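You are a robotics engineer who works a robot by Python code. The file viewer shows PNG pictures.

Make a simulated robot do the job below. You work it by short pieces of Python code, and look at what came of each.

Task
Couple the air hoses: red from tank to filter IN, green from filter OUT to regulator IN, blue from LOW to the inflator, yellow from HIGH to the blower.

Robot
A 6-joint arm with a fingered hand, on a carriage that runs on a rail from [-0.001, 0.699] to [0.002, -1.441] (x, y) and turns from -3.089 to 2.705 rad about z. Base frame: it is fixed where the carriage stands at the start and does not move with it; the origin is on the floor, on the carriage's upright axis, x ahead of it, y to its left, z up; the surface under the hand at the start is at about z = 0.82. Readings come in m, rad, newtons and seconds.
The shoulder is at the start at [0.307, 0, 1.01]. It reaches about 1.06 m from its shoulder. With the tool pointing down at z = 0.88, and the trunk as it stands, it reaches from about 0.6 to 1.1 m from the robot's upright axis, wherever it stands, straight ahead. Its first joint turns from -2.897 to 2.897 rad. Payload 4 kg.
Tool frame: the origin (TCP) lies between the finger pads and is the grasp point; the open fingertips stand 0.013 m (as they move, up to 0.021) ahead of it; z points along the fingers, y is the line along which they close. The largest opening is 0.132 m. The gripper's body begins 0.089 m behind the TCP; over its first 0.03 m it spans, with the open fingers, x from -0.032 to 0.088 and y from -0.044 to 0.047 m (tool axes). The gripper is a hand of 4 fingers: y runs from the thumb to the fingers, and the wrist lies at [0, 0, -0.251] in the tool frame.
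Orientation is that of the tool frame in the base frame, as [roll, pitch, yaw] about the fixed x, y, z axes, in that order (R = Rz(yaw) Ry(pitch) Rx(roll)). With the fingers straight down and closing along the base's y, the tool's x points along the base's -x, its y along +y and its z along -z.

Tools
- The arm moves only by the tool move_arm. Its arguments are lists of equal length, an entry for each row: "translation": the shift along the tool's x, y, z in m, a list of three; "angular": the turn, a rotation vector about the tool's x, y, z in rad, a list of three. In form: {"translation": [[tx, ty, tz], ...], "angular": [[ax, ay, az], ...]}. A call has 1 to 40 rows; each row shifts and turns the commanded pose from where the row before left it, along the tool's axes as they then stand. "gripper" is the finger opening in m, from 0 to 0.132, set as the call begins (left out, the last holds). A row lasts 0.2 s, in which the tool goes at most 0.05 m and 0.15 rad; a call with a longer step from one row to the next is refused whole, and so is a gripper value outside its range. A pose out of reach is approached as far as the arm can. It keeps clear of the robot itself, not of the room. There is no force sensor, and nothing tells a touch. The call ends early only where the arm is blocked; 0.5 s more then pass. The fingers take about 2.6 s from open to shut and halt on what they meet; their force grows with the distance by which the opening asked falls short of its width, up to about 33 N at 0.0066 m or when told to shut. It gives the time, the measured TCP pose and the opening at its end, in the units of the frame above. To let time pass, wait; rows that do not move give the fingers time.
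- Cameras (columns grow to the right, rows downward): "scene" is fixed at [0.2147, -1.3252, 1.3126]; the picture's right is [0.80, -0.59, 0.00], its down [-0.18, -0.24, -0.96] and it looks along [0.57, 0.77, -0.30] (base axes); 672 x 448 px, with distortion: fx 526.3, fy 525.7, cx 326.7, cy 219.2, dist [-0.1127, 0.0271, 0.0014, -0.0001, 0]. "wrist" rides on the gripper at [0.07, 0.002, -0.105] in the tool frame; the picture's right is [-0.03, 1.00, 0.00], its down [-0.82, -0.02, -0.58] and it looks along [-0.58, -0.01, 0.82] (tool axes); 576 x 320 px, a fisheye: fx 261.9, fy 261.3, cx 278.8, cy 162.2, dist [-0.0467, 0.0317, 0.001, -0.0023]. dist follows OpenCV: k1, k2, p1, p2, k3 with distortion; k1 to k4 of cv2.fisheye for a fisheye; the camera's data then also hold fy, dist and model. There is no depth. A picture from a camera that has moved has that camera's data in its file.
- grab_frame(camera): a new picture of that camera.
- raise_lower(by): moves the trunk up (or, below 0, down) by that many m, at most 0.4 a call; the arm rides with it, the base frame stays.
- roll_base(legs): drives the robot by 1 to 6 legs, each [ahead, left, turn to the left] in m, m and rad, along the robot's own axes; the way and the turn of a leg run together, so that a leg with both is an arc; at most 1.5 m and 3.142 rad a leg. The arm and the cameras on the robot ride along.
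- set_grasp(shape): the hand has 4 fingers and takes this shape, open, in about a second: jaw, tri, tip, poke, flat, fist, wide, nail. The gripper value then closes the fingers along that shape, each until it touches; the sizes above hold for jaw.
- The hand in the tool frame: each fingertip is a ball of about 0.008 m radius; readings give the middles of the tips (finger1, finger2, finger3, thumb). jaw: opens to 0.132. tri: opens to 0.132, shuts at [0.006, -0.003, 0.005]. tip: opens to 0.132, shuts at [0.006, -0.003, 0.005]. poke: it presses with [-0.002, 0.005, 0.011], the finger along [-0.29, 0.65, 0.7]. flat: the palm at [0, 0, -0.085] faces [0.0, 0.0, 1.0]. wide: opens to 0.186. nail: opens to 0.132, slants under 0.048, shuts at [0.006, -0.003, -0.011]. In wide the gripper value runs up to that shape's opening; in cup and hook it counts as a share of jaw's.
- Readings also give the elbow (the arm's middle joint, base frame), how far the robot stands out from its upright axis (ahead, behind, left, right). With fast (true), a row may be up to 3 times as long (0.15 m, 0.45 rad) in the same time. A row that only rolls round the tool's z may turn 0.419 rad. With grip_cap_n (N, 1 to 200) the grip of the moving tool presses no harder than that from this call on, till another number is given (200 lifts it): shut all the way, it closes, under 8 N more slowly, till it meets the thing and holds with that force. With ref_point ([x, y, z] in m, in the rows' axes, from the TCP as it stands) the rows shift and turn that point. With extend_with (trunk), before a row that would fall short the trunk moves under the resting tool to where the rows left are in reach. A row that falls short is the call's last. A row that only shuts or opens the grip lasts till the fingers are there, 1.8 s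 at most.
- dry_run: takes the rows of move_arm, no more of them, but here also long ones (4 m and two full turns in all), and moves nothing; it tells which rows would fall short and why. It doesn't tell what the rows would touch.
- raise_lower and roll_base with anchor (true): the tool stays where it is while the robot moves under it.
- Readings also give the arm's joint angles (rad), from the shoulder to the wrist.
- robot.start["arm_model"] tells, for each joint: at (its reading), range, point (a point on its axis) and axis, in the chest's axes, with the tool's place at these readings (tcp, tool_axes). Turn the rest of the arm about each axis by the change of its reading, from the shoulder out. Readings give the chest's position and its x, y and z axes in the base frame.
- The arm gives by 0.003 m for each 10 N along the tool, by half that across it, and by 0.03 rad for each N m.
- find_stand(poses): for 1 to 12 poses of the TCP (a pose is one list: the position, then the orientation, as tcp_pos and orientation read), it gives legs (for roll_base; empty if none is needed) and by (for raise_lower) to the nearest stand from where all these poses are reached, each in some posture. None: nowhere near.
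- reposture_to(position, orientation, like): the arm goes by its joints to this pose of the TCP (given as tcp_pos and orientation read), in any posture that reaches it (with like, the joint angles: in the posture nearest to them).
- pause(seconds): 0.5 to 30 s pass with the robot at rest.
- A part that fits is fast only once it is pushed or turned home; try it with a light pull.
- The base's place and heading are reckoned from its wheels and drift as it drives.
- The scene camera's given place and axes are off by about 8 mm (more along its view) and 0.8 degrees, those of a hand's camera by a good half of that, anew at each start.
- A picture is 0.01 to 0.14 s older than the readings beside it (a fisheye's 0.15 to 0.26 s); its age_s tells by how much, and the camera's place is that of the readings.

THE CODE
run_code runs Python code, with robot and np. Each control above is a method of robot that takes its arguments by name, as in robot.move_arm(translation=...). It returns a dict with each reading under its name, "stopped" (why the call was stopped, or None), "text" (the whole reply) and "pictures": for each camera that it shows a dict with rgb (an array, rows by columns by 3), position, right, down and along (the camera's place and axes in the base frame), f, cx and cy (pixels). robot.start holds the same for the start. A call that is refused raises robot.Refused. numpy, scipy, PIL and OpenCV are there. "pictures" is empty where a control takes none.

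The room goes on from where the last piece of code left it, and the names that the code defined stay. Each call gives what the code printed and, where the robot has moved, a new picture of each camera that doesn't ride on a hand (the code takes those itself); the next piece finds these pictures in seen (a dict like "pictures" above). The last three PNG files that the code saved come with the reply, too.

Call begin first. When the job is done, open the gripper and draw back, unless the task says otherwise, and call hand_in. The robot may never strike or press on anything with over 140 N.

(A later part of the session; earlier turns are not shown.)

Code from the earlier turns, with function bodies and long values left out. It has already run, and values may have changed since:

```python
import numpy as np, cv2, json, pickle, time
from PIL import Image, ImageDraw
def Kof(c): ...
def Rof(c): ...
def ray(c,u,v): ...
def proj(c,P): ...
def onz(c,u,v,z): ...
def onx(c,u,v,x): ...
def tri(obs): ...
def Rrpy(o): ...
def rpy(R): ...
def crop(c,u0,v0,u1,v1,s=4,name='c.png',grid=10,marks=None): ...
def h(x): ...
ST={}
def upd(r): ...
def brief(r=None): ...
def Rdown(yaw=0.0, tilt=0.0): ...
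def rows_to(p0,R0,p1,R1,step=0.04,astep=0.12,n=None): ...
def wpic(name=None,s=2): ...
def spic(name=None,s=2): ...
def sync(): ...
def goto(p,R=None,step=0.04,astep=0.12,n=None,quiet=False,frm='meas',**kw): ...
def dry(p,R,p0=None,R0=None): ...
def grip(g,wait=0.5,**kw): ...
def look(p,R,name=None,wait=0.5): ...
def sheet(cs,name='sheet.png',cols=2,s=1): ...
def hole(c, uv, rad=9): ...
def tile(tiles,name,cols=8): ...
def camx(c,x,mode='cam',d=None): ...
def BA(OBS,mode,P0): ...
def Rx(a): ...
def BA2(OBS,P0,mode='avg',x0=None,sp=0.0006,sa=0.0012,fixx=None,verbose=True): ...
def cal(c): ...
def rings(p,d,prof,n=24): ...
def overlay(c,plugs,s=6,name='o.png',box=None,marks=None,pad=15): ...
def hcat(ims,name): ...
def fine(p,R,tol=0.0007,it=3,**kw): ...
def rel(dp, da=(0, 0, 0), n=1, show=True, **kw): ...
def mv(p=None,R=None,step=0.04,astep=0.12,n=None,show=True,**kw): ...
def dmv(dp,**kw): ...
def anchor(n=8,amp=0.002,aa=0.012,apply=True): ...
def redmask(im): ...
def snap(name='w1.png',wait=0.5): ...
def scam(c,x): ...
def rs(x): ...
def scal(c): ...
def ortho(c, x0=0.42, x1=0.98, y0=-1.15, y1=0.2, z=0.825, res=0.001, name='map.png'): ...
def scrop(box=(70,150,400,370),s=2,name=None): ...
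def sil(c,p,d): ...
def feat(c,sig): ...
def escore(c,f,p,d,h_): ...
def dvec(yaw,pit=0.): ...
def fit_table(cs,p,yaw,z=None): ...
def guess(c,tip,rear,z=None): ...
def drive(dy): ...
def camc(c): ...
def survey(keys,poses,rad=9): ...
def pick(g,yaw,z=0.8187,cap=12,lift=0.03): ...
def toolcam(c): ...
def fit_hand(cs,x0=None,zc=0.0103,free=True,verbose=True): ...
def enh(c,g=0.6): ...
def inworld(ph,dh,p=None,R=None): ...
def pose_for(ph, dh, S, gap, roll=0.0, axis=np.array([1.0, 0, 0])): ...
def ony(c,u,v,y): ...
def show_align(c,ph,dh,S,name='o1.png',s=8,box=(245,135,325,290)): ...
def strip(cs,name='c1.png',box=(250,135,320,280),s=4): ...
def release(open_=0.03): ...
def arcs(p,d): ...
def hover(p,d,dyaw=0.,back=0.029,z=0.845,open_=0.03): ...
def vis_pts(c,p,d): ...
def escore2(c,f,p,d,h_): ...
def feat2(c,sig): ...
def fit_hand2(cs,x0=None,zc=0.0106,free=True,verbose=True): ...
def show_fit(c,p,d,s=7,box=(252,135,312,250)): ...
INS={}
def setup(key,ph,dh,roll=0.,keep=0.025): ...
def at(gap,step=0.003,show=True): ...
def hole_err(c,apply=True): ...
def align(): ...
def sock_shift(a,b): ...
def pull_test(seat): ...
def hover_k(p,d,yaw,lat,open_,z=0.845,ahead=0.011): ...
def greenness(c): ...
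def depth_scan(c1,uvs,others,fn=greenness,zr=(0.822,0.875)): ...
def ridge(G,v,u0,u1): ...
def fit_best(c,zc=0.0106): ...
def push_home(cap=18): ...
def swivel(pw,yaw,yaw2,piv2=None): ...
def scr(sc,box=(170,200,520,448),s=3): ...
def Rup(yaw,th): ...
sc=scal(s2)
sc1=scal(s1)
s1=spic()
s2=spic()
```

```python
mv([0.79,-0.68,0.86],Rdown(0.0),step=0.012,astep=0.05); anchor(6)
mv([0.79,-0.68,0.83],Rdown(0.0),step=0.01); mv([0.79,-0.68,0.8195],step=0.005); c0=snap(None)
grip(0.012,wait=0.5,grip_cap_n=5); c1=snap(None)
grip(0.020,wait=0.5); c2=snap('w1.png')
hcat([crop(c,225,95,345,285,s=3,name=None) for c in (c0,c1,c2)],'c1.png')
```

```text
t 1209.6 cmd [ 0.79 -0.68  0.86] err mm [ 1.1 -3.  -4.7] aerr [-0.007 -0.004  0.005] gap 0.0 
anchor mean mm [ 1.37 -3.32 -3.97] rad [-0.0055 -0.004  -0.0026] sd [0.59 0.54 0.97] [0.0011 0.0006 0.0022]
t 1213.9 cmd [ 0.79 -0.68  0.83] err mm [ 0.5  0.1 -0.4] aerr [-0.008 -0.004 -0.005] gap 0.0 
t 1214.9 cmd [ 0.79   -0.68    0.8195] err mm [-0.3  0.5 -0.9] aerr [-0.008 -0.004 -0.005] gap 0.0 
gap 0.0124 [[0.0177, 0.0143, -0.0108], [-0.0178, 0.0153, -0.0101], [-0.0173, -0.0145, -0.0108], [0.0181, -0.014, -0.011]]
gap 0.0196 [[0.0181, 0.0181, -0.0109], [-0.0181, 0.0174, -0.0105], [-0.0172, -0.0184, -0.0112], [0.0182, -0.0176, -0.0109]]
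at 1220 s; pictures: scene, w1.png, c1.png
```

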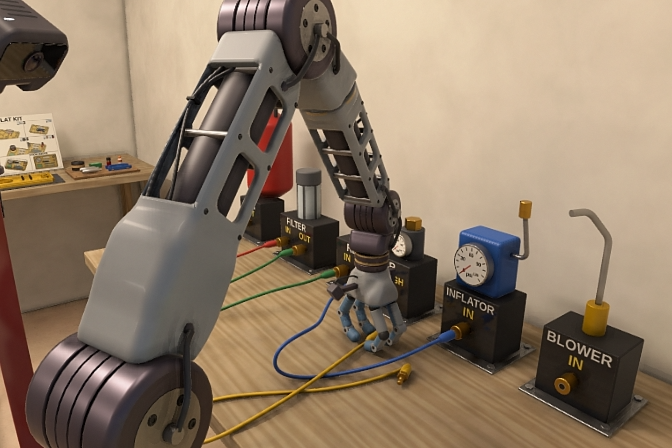

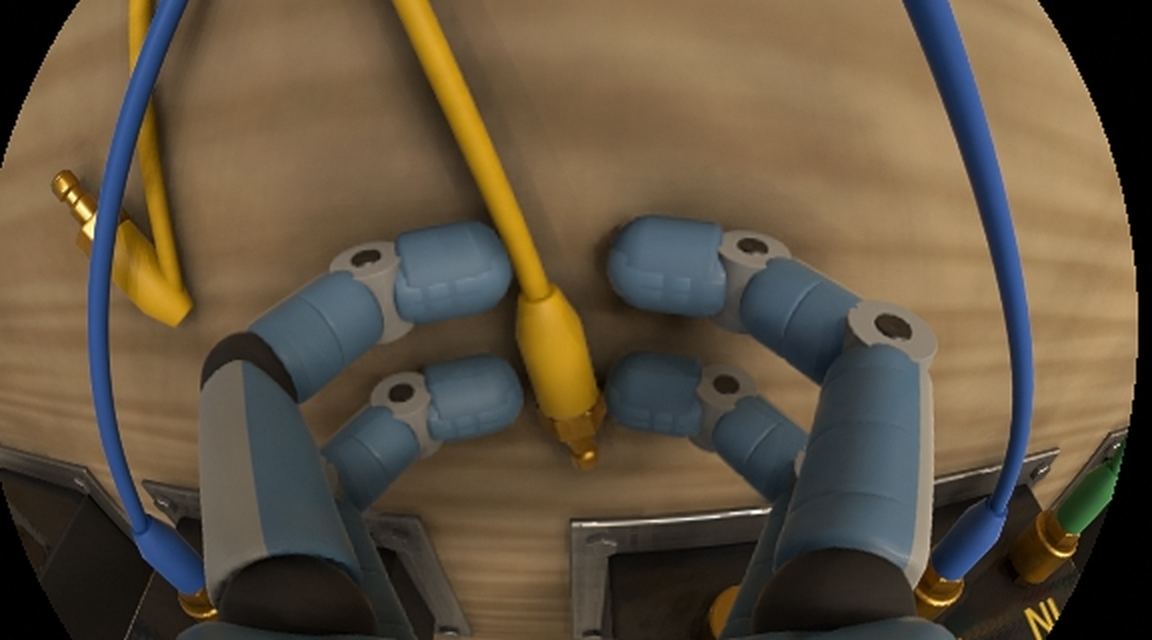

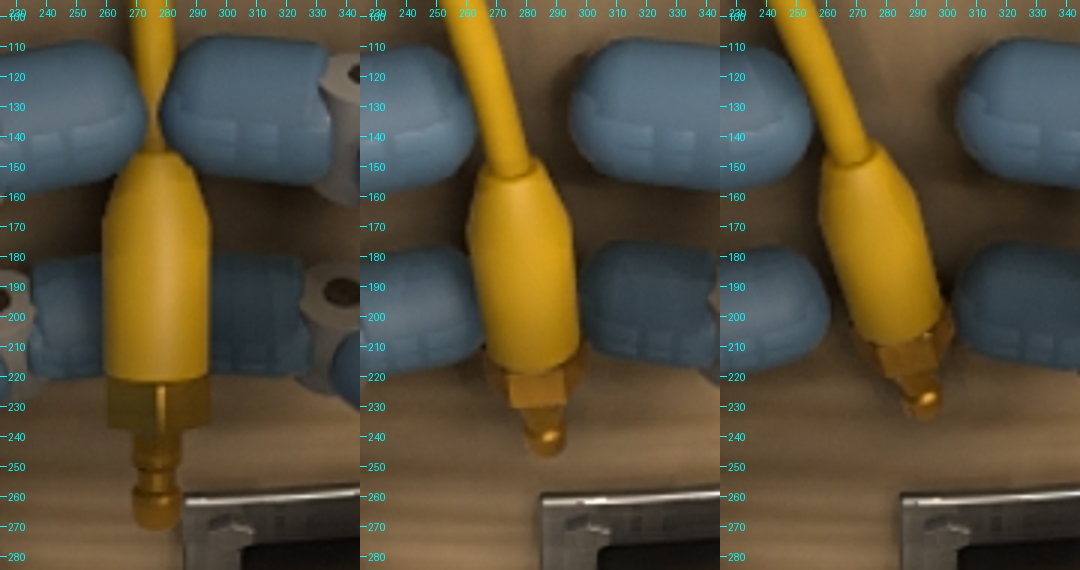

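```python
cc=camc(c2); p,yw=guess(cc,(293,232),(269,147)); p,d=fit_table(cc,p,yw); piv=p-0.04*d; print('pivot rel',piv-ST['cp'])
yaw=0.08; g=piv+0.0105*dvec(yaw)+0.001*dvec(yaw+np.pi/2); print(g)
mv([g[0],g[1],0.8187],Rdown(yaw),step=0.003); c0=snap(None)
grip(0.0,wait=1.0,grip_cap_n=5); c1=snap(None)
dmv([0,0,0.008],step=0.004,show=False); grip(0.0,wait=0.7,grip_cap_n=12)
dmv([0,0,0.022],step=0.008); c2=snap('w1.png')
hcat([crop(c,235,95,335,255,s=4,name=None) for c in (c0,c1,c2)],'c1.png')
ph,dh,xh=fit_best(c2)
```

```text
plug hexfront [ 0.8164 -0.6766  0.8288] yaw 0.183 score 0.645
pivot rel [-0.013  -0.0038  0.0093]
[ 0.7874 -0.682   0.8288]
t 1220.5 cmd [ 0.7874 -0.682   0.8187] err mm [ 0.5 -0.8 -0.4] aerr [-0.003 -0.     0.002] gap 0.0196 
gap 0.0064 [[0.0188, 0.008, -0.0112], [-0.0182, 0.0136, -0.0112], [-0.0183, -0.013, -0.0115], [0.0184, -0.0102, -0.0109]]
gap 0.0046 [[0.0188, 0.008, -0.0112], [-0.0182, 0.0125, -0.0112], [-0.0183, -0.013, -0.0115], [0.0188, -0.0098, -0.0102]]
t 1227.5 cmd [ 0.7874 -0.682   0.8487] err mm [ 0.1  0.  -1.3] aerr [-0.002 -0.001  0.002] gap 0.0045 
in hand: hexfront mm [32.   1.6 11.2] tip [49.9  2.1 12.1] yaw 0.029 pitch 0.051 score 0.626
at 1228 s; pictures: scene, w1.png, c1.png, o1.png
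```

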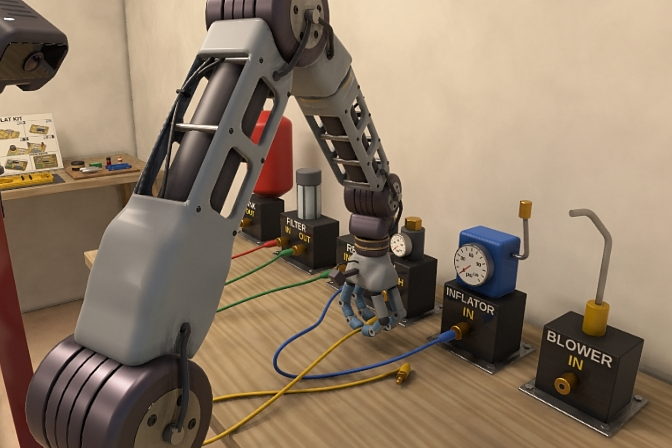

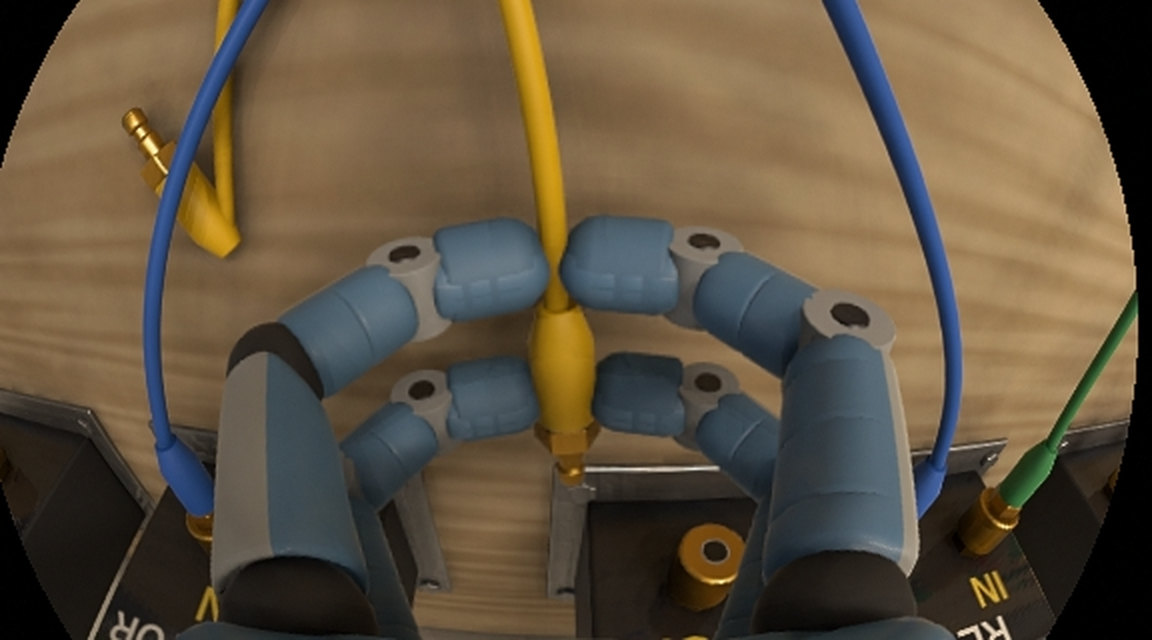

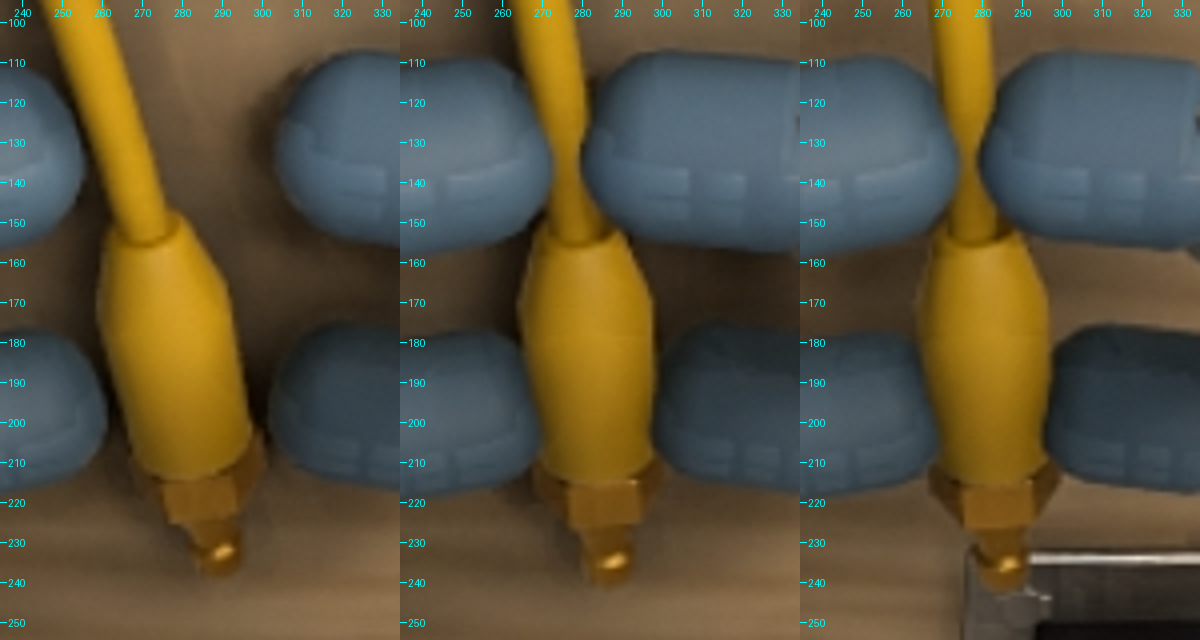

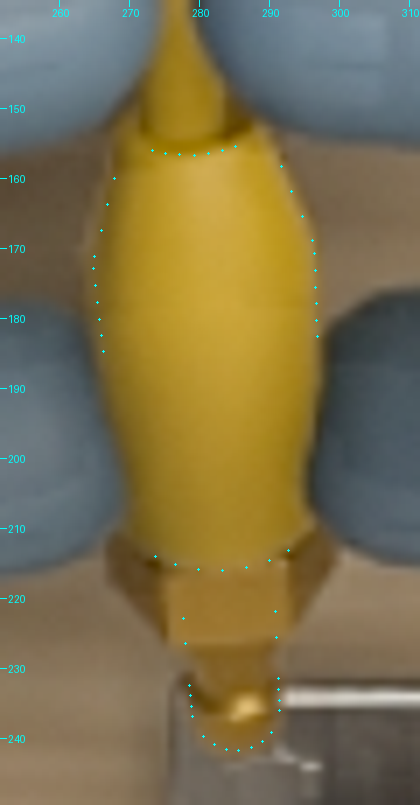

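```python
setup('HIGH',ph,dh,keep=0.03)
at(0.04,step=0.008); c=snap(None); ph,dh,xh=fit_best(c)
setup('HIGH',ph,dh,keep=0.035)
c=align(); strip([c])
```

```text
t 1233.7 cmd [ 0.7782 -0.6251  0.8582] err mm [ 0.8  1.4 -0.4] aerr [ 0.001 -0.     0.001] gap 0.0045 
in hand: hexfront mm [32.   1.5 11.3] tip [50.   1.9 12.4] yaw 0.023 pitch 0.061 score 0.627
anchor mean mm [0.43 0.05 0.  ] rad [-0.0015 -0.0011  0.0009] sd [0.58 0.64 0.52] [0.0008 0.0008 0.002 ]
hole px [284.5821 258.3292] expected [286.2591 258.0035] area 167.625 -> mm [ 0.   -1.08  0.21]
t 1244.9 cmd [ 0.8061 -0.6251  0.8581] err mm [-0.1  1.5 -0.2] aerr [ 0.001 -0.002  0.002] gap 0.0045 
hole px [284.2574 251.3193] expected [285.8017 250.8864] area 195.125 -> mm [ 0.   -0.96  0.29]
t 1246.2 cmd [ 0.8081 -0.6261  0.8583] err mm [-0.7  0.8 -1.7] aerr [-0.    -0.001 -0.   ] gap 0.0045 
hole px [285.9639 249.9106] expected [285.6814 249.0159] area 196.125 -> mm [0.   0.16 0.71]
at 1247 s; pictures: scene, o1.png, w1.png, c1.png
```

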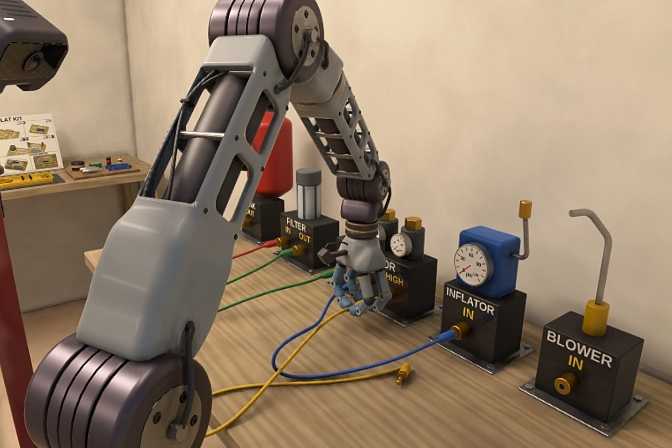

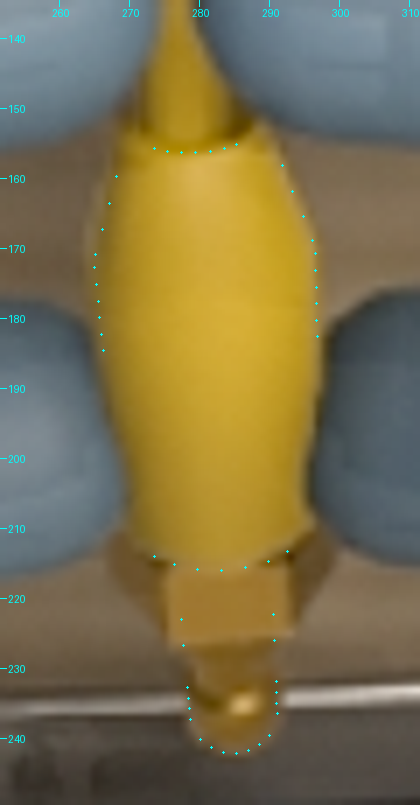

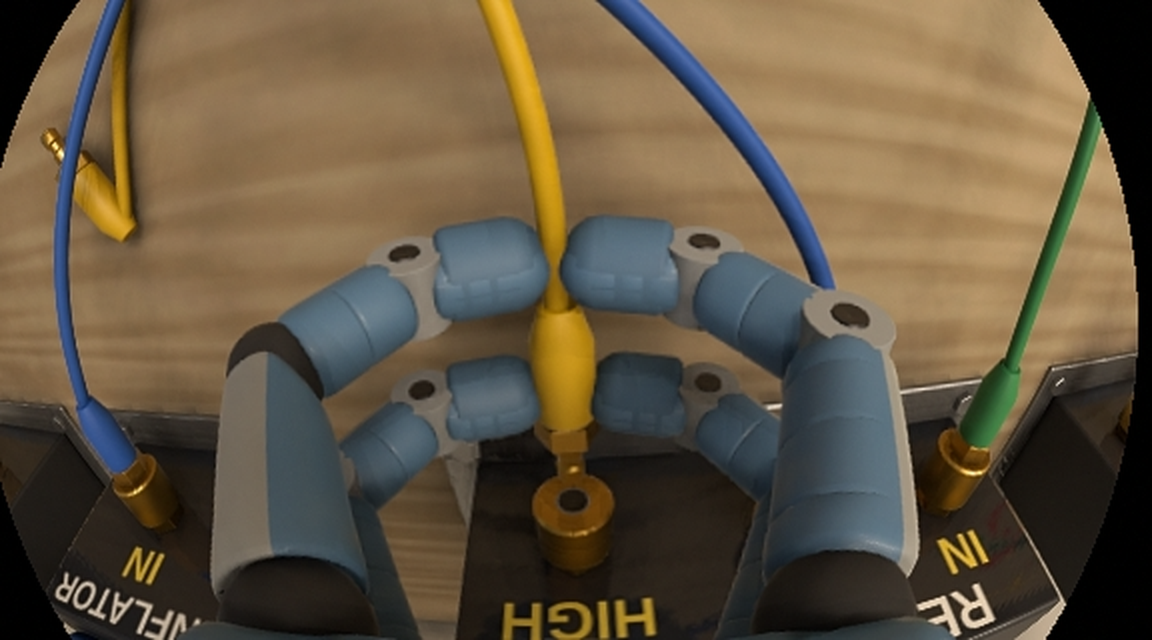

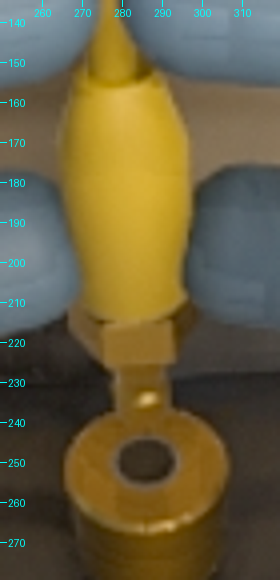

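```python
INS['S']+=np.array([0,0.0001,0.0004])
cs=[]
for gap in [0.003,-0.002,-0.006]:
    at(gap); cs.append(snap(None))
strip(cs)
```

```text
t 1251.4 cmd [ 0.8151 -0.626   0.8587] err mm [-0.3  0.6 -0.1] aerr [-0.    -0.001 -0.   ] gap 0.0045 
t 1252.9 cmd [ 0.8201 -0.626   0.8587] err mm [-0.1  0.8  0.1] aerr [-0.    -0.001 -0.   ] gap 0.0045 
t 1254.5 cmd [ 0.8241 -0.626   0.8587] err mm [-0.3  0.7  1.3] aerr [-0.002 -0.    -0.   ] gap 0.0045
at 1255 s; pictures: scene, c1.png
```

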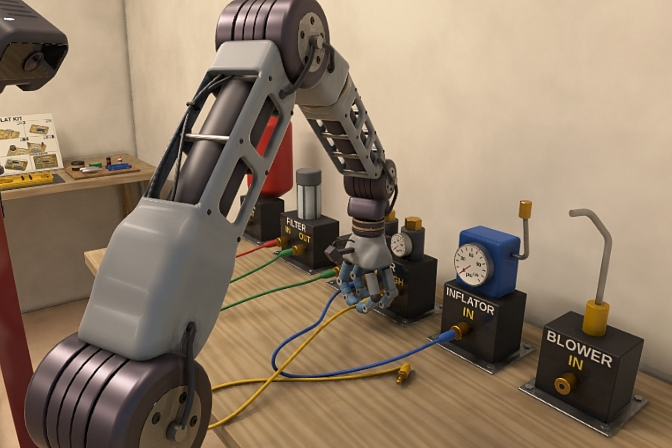

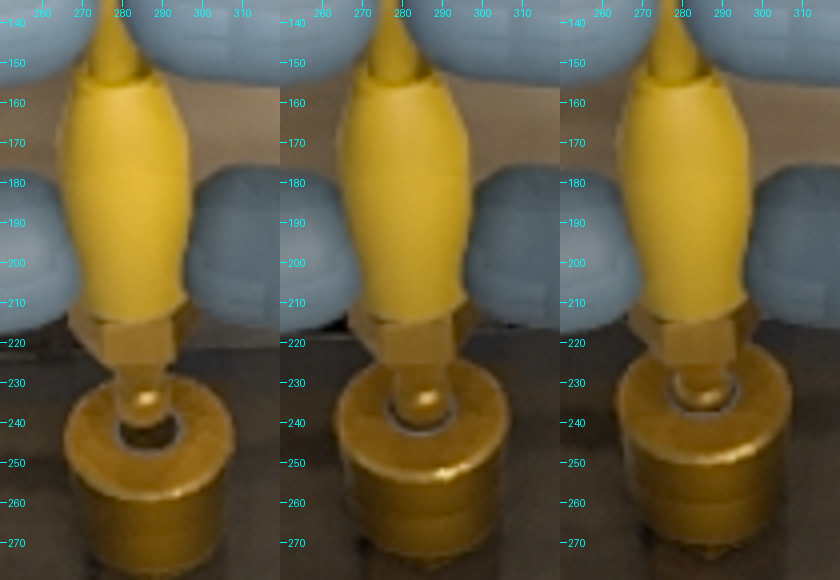

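```python
cs=push_home()
pull_test(INS['seat'])
```

```text
t 1256.5 cmd [ 0.8271 -0.626   0.8587] err mm [-2.6  1.   1.5] aerr [-0.004 -0.    -0.   ] gap 0.0044 
t 1257.1 cmd [ 0.8301 -0.626   0.8587] err mm [-1.   1.   1.5] aerr [-0.    -0.001  0.002] gap 0.0044 
t 1257.7 cmd [ 0.8331 -0.626   0.8587] err mm [-0.8 -0.   0.7] aerr [-0.    -0.001  0.002] gap 0.0044 
gap 0.0044 [[0.0179, 0.0075, -0.0108], [-0.0187, 0.013, -0.0115], [-0.0169, -0.0116, -0.0108], [0.0189, -0.0091, -0.0105]]
t 1259.8 cmd [ 0.8361 -0.626   0.8587] err mm [-4.3  0.3  0.7] aerr [-0.004  0.001 -0.   ] gap 0.0044 
    socket shift px [-0.295  -0.8595]
t 1260.9 cmd [ 0.8381 -0.626   0.8587] err mm [-5.3  0.7  0.4] aerr [-0.004 -0.002  0.002] gap 0.0044 
    socket shift px [-0.2273 -0.424 ]
t 1262.0 cmd [ 0.8401 -0.626   0.8587] err mm [-3.1 -0.  -0. ] aerr [-0.004 -0.002  0.002] gap 0.0044 
    socket shift px [-0.227  -3.1484]
t 1263.2 cmd [ 0.8421 -0.626   0.8587] err mm [-4.1  0.6  0.3] aerr [-0.002 -0.002  0.001] gap 0.0044 
    socket shift px [-0.0668 -1.3074]
t 1264.0 cmd [ 0.8436 -0.626   0.8587] err mm [-5.1  0.6  0.2] aerr [-0.003  0.001  0.001] gap 0.0044 
    socket shift px [-0.0888 -0.3923]
seat gap est -0.020350957416724356
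t 1265.4 cmd [ 0.8385 -0.626   0.8587] err mm [-0.4 -0.6  0.2] aerr [-0. -0. -0.] gap 0.0044 
t 1266.4 cmd [ 0.8355 -0.626   0.8587] err mm [ 2.2 -0.5  0.2] aerr [-0.    -0.002 -0.   ] gap 0.0044 
t 1267.5 cmd [ 0.8385 -0.626   0.8587] err mm [-0.7 -0.4  0.2] aerr [-0.    -0.001  0.001] gap 0.0044 
shift on pull [-0.0703  0.2786] back [-0.2905  0.3073]
at 1268 s; pictures: scene, c1.png, c2.png
```

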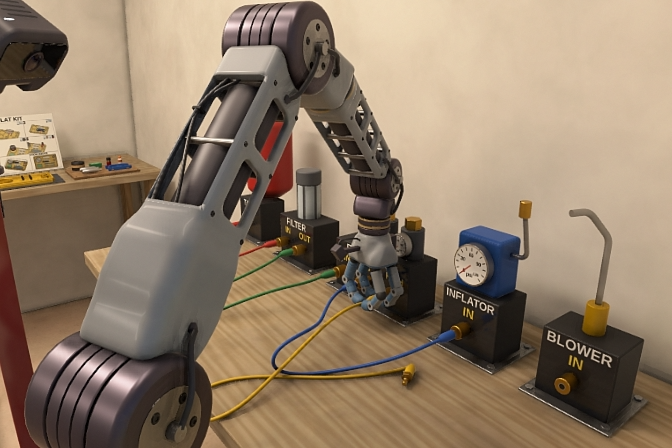

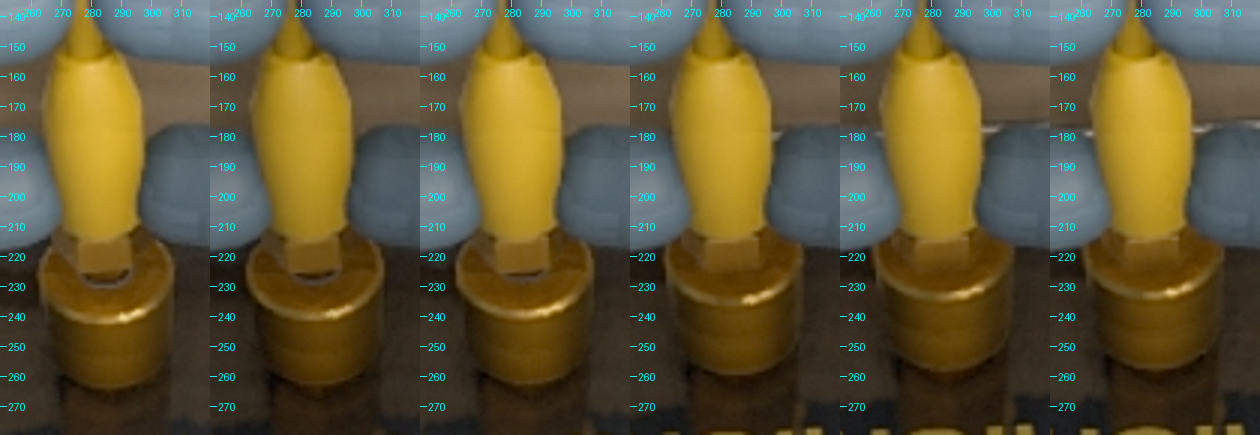

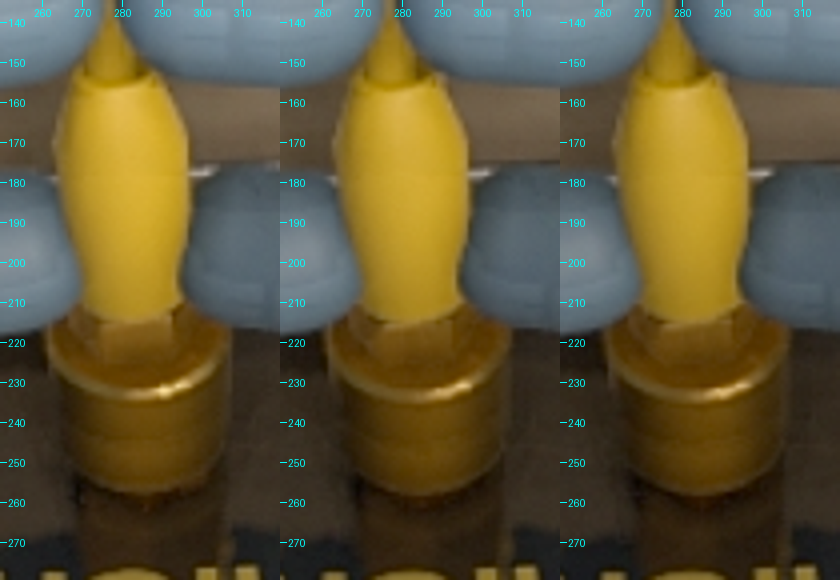

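```python
release()
mv([0.77,-0.70,0.97],Rdown(0),step=0.02)
mv([0.68,-0.80,1.0],Rdown(0,0.0),step=0.02)
c=snap('w1.png'); sc=spic()
mv([0.66,-0.76,1.05],Rdown(-2.6),step=0.02,astep=0.14); c2=snap('w2.png')
ortho(camc(c2),0.35,0.92,-1.1,-0.5,res=0.0007,name='map.png')
```

```text
gap 0.031 [[0.0183, 0.0228, -0.0113], [-0.0182, 0.024, -0.0114], [-0.0176, -0.0229, -0.0111], [0.0175, -0.0233, -0.0108]]
t 1274.1 cmd [ 0.77 -0.7   0.97] err mm [ 0.4 -1.4  0.2] aerr [0.003 0.003 0.001] gap 0.031 
t 1275.8 cmd [ 0.68 -0.8   1.  ] err mm [-1.  -0.7  0. ] aerr [0.003 0.003 0.001] gap 0.031 
t 1280.5 cmd [ 0.66 -0.76  1.05] err mm [-1.4 -0.1  0.6] aerr [ 0.     0.005 -0.002] gap 0.031
at 1281 s; pictures: scene, w1.png, w2.png, map.png
```

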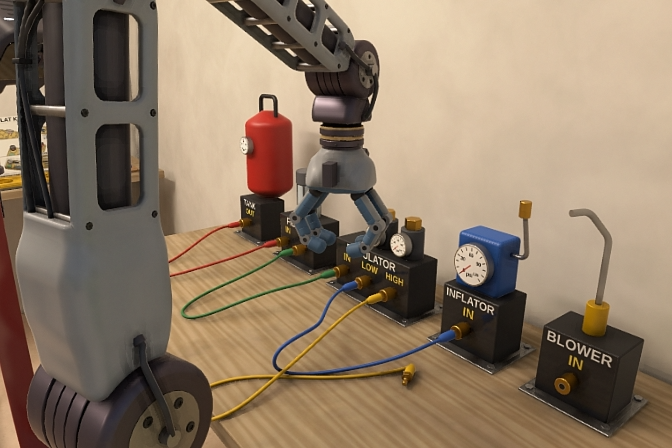

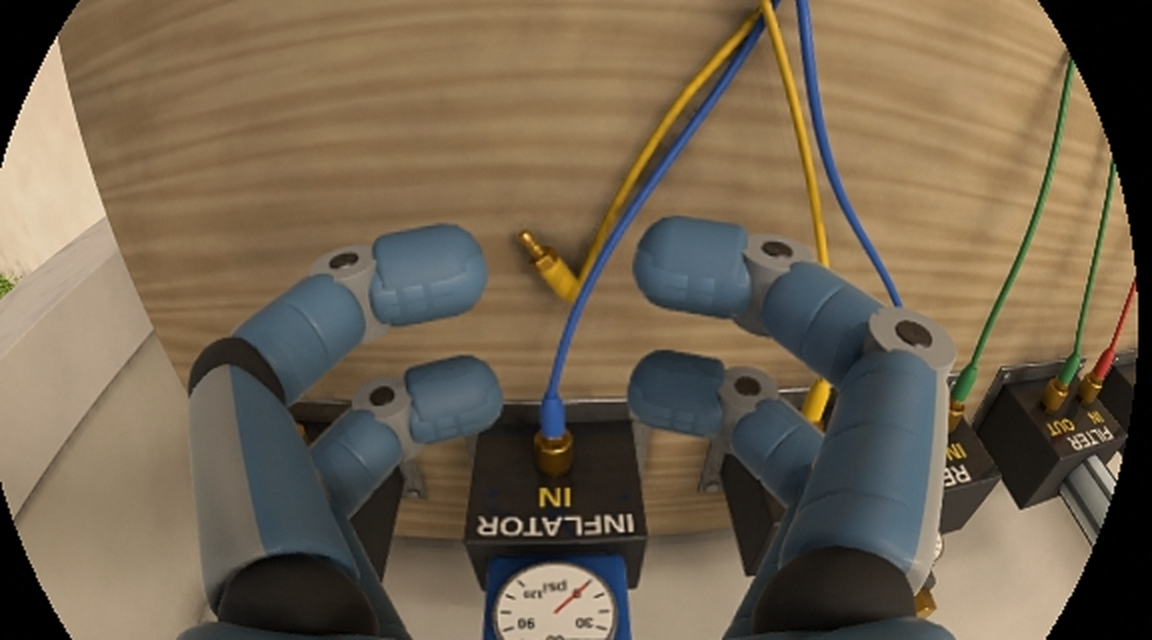

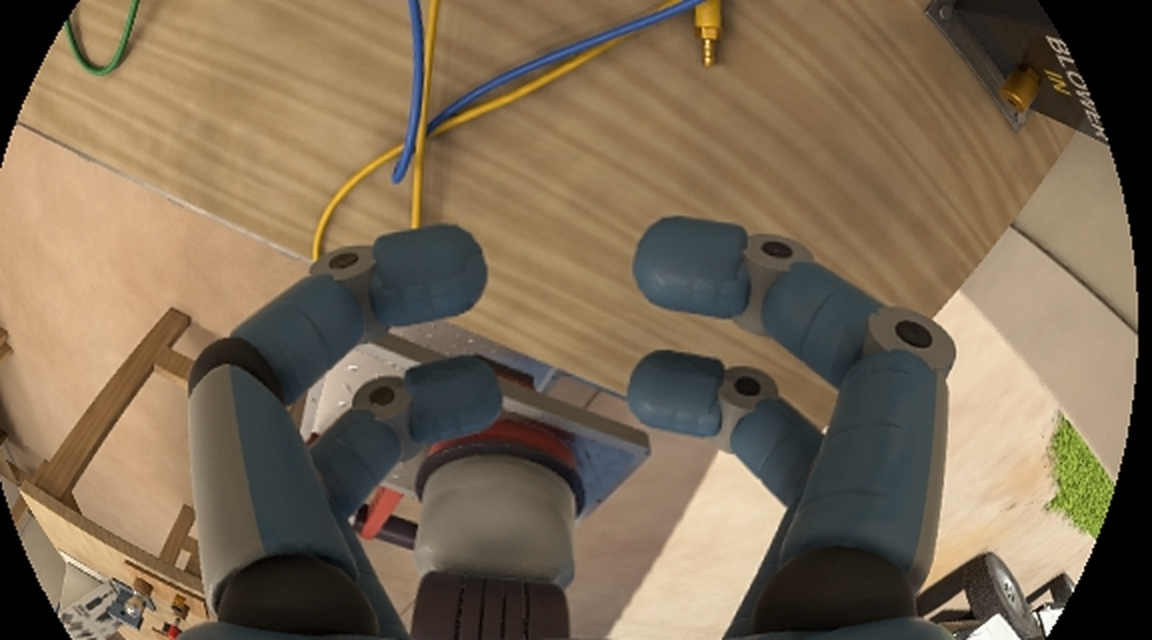

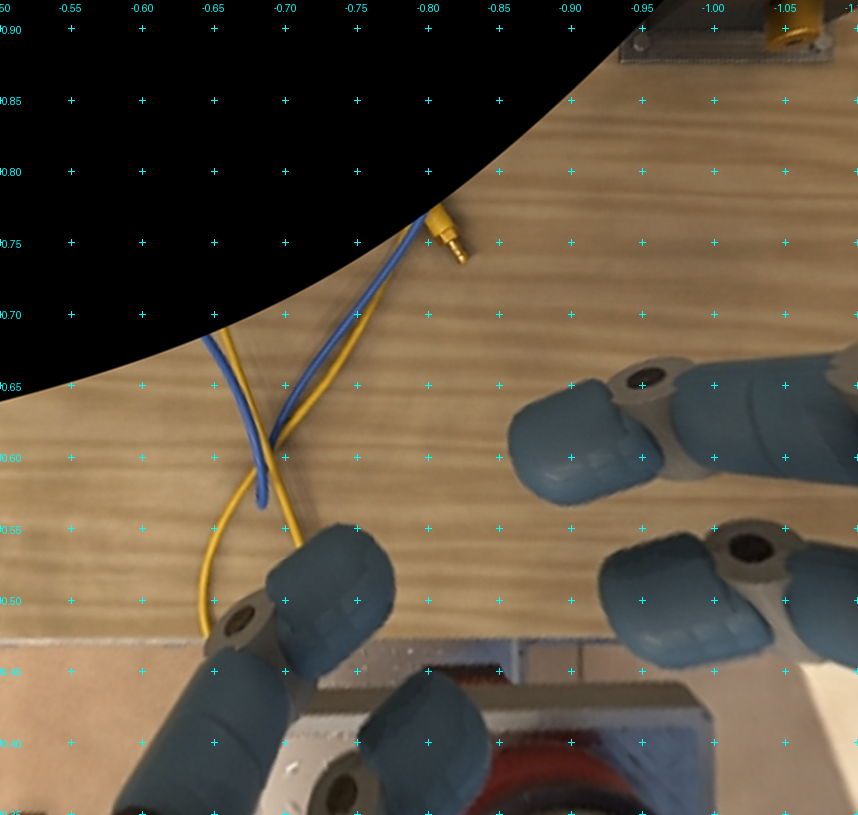

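```python
cc=camc(c); p,yw=guess(cc,(260.5,115.5),(287,150)); p,d=fit_table(cc,p,yw); yw=np.arctan2(d[1],d[0])
g=p+0.014*d
mv([g[0],g[1],0.93],Rdown(yw),step=0.02,gripper=0.024); mv([g[0],g[1],0.88],step=0.015); anchor(6); mv([g[0],g[1],0.88],Rdown(yw))
c=snap('w1.png'); cc=camc(c); p,d=fit_table(cc,p,yw); overlay(cc,[(p,d)],name='o1.png',s=5)
scr(spic(),box=(260,230,500,430),s=4).save('s1.png')
```

```text
plug hexfront [ 0.7504 -0.8141  0.8288] yaw -2.572 score 0.638
t 1283.0 cmd [ 0.7386 -0.8216  0.93  ] err mm [ 0.2 -0.5 -0.7] aerr [-0.003  0.006  0.   ] gap 0.0229 
t 1284.3 cmd [ 0.7386 -0.8216  0.88  ] err mm [-0.5 -1.2 -1. ] aerr [-0.005  0.005  0.   ] gap 0.0229 
anchor mean mm [-0.27 -0.3   0.45] rad [-0.0042  0.0062 -0.0009] sd [0.34 0.68 0.77] [0.0011 0.0007 0.0014]
t 1287.7 cmd [ 0.7386 -0.8216  0.88  ] err mm [-0.1  0.3  2. ] aerr [0.004 0.001 0.004] gap 0.0229 
plug hexfront [ 0.7521 -0.814   0.8288] yaw -2.569 score 0.601
at 1288 s; pictures: scene, w1.png, o1.png, s1.png
```

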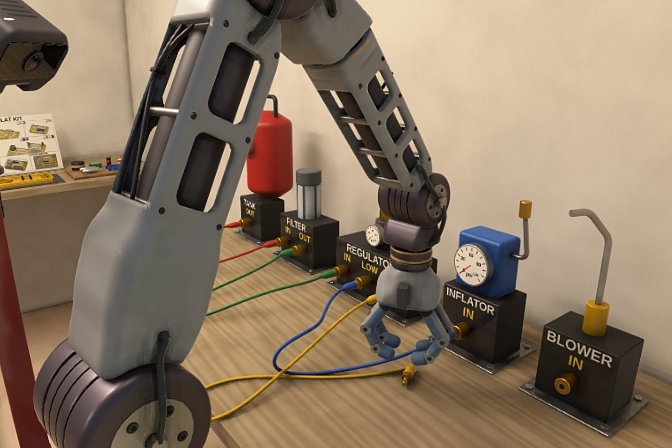

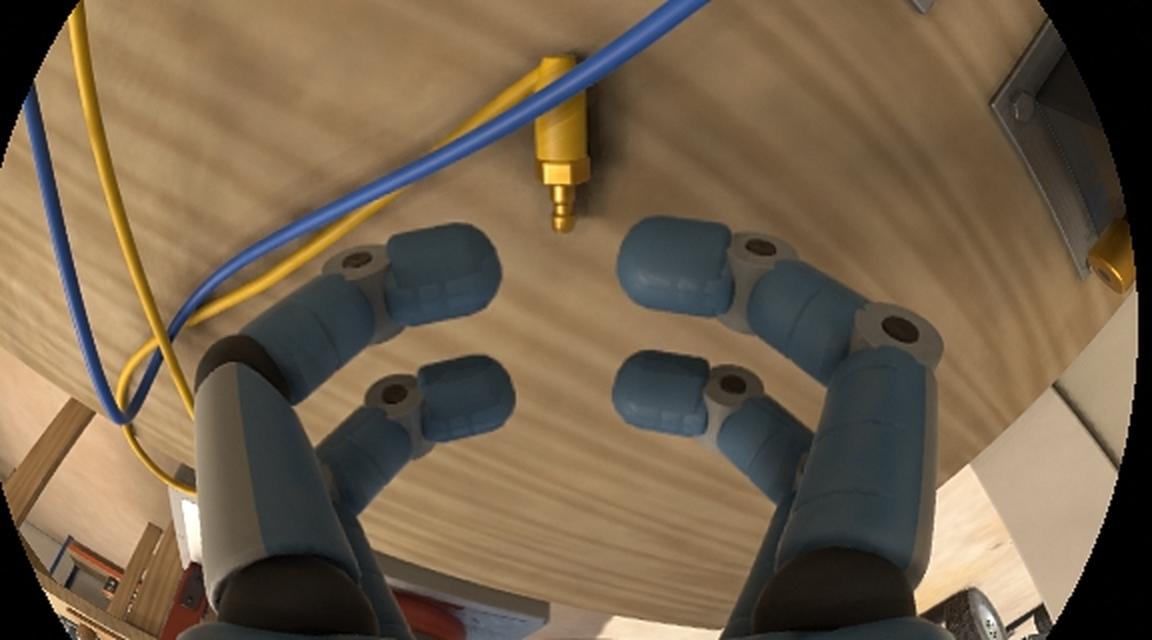

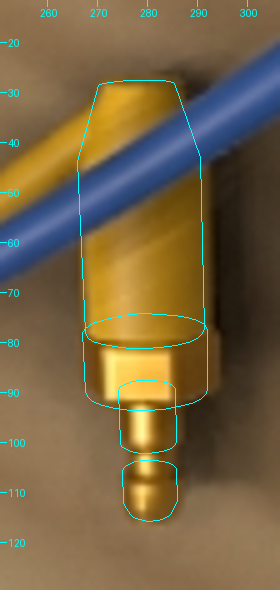

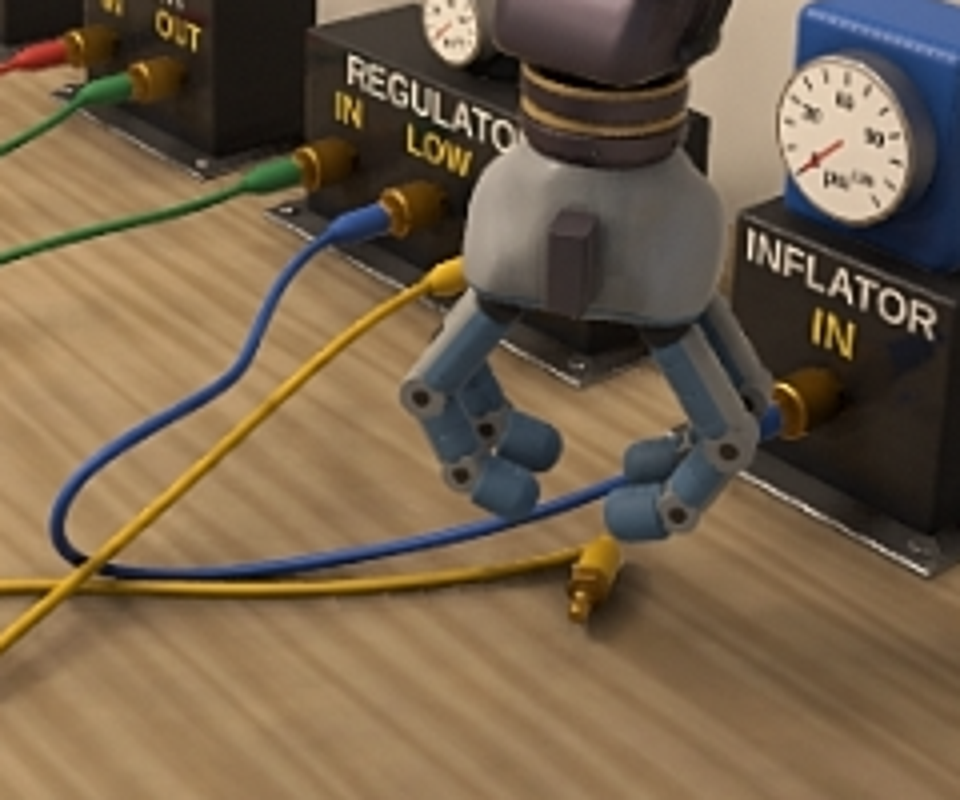

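```python
yw=np.arctan2(d[1],d[0]); yh=yw+0.15; a=dvec(yh)
rearpt=p-0.003*d; g=rearpt+0.018*a+0.001*dvec(yh+np.pi/2)
g0=g+0.028*d
mv([g0[0],g0[1],0.86],Rdown(yh),step=0.012,gripper=0.026); mv([g0[0],g0[1],0.8225],step=0.008); c0=snap(None)
mv([g[0],g[1],0.8215],step=0.005); c1=snap('w1.png')
hcat([crop(c,180,20,380,220,s=3,name=None) for c in (c0,c1)],'c1.png')
scr(spic(),box=(260,230,500,430),s=4).save('s1.png')
```

```text
t 1289.3 cmd [ 0.7182 -0.8402  0.86  ] err mm [ 0.9 -0.7 -0.2] aerr [ 0.    -0.004  0.005] gap 0.0247 
t 1290.7 cmd [ 0.7182 -0.8402  0.8225] err mm [-0.4 -0.8 -1.2] aerr [ 0.    -0.001  0.003] gap 0.0247 
t 1292.8 cmd [ 0.7418 -0.825   0.8215] err mm [-0.9 -0.4 -0.9] aerr [ 0.    -0.001  0.003] gap 0.0247
at 1293 s; pictures: scene, w1.png, c1.png, s1.png
```

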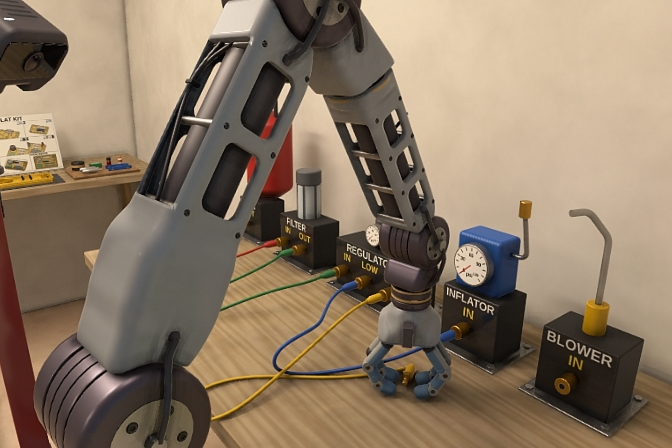

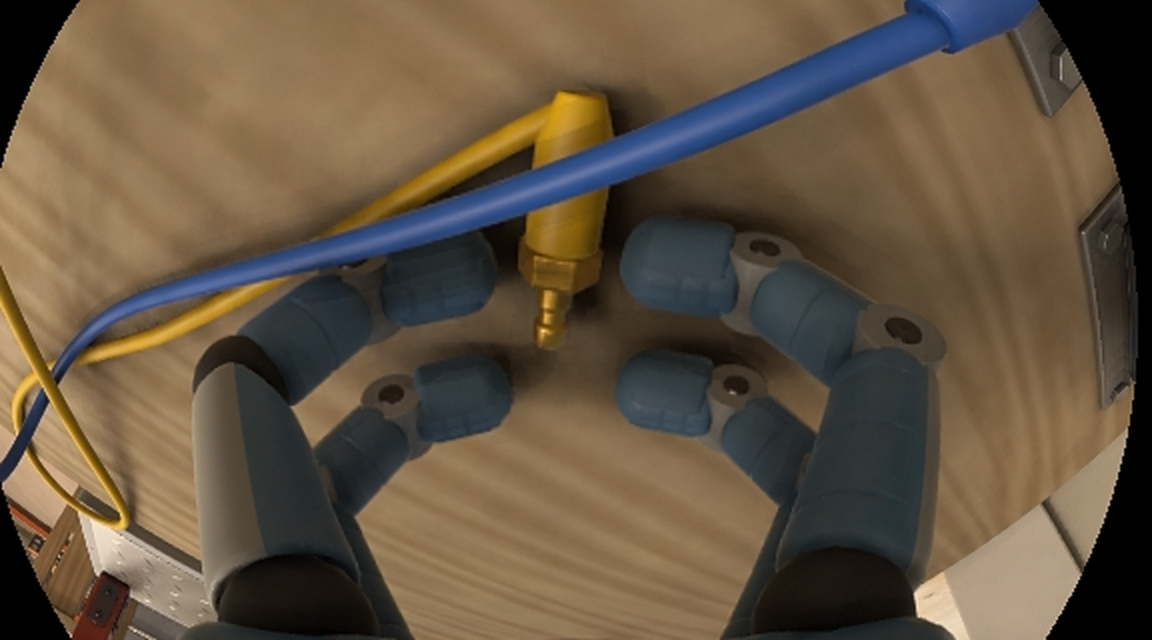

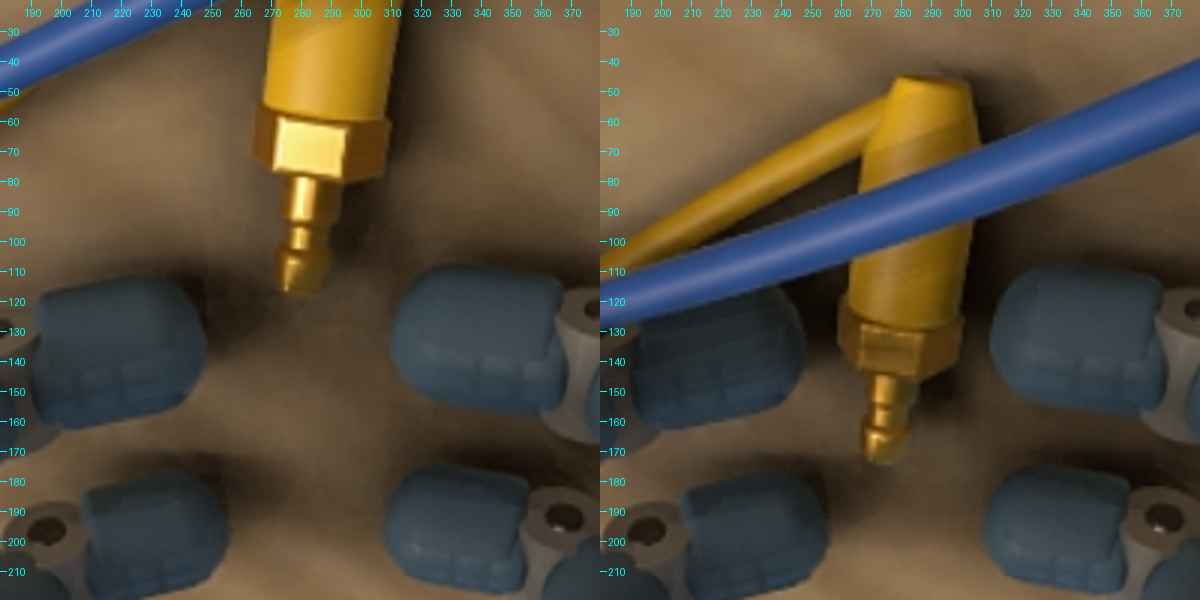

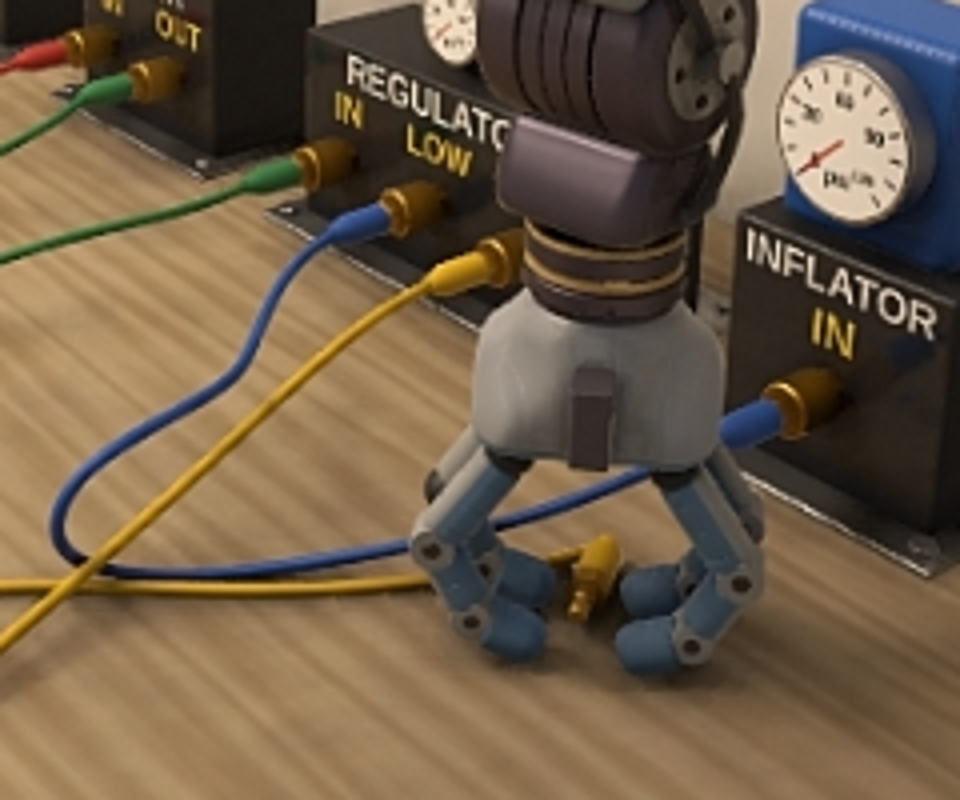

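```python
g=g-0.005*d
mv([g[0],g[1],0.8195],step=0.004); grip(0.0,wait=1.0,grip_cap_n=5); c0=snap(None)
dmv([0,0,0.004],step=0.004,show=False); grip(0.0,wait=0.5,grip_cap_n=10)
dmv([-0.003,-0.04,0.0],step=0.006); c1=snap('w1.png')
hcat([crop(c,180,20,380,220,s=3,name=None) for c in (c0,c1)],'c1.png')
```

```text
t 1294.1 cmd [ 0.746  -0.8223  0.8195] err mm [ 0.5 -0.4  0.8] aerr [ 0.    -0.004  0.003] gap 0.0247 
gap 0.0032 [[0.0177, 0.0151, -0.011], [-0.0176, 0.0051, -0.009], [-0.0183, -0.0069, -0.0094], [0.0179, -0.0139, -0.0109]]
gap 0.0028 [[0.0178, 0.0142, -0.0114], [-0.0179, 0.0053, -0.0089], [-0.0179, -0.0037, -0.0088], [0.0182, -0.0134, -0.0105]]
t 1300.0 cmd [ 0.743  -0.8623  0.8235] err mm [ 0.3 -1.5  1.2] aerr [ 0.002 -0.003  0.003] gap 0.0028
at 1301 s; pictures: scene, w1.png, c1.png
```

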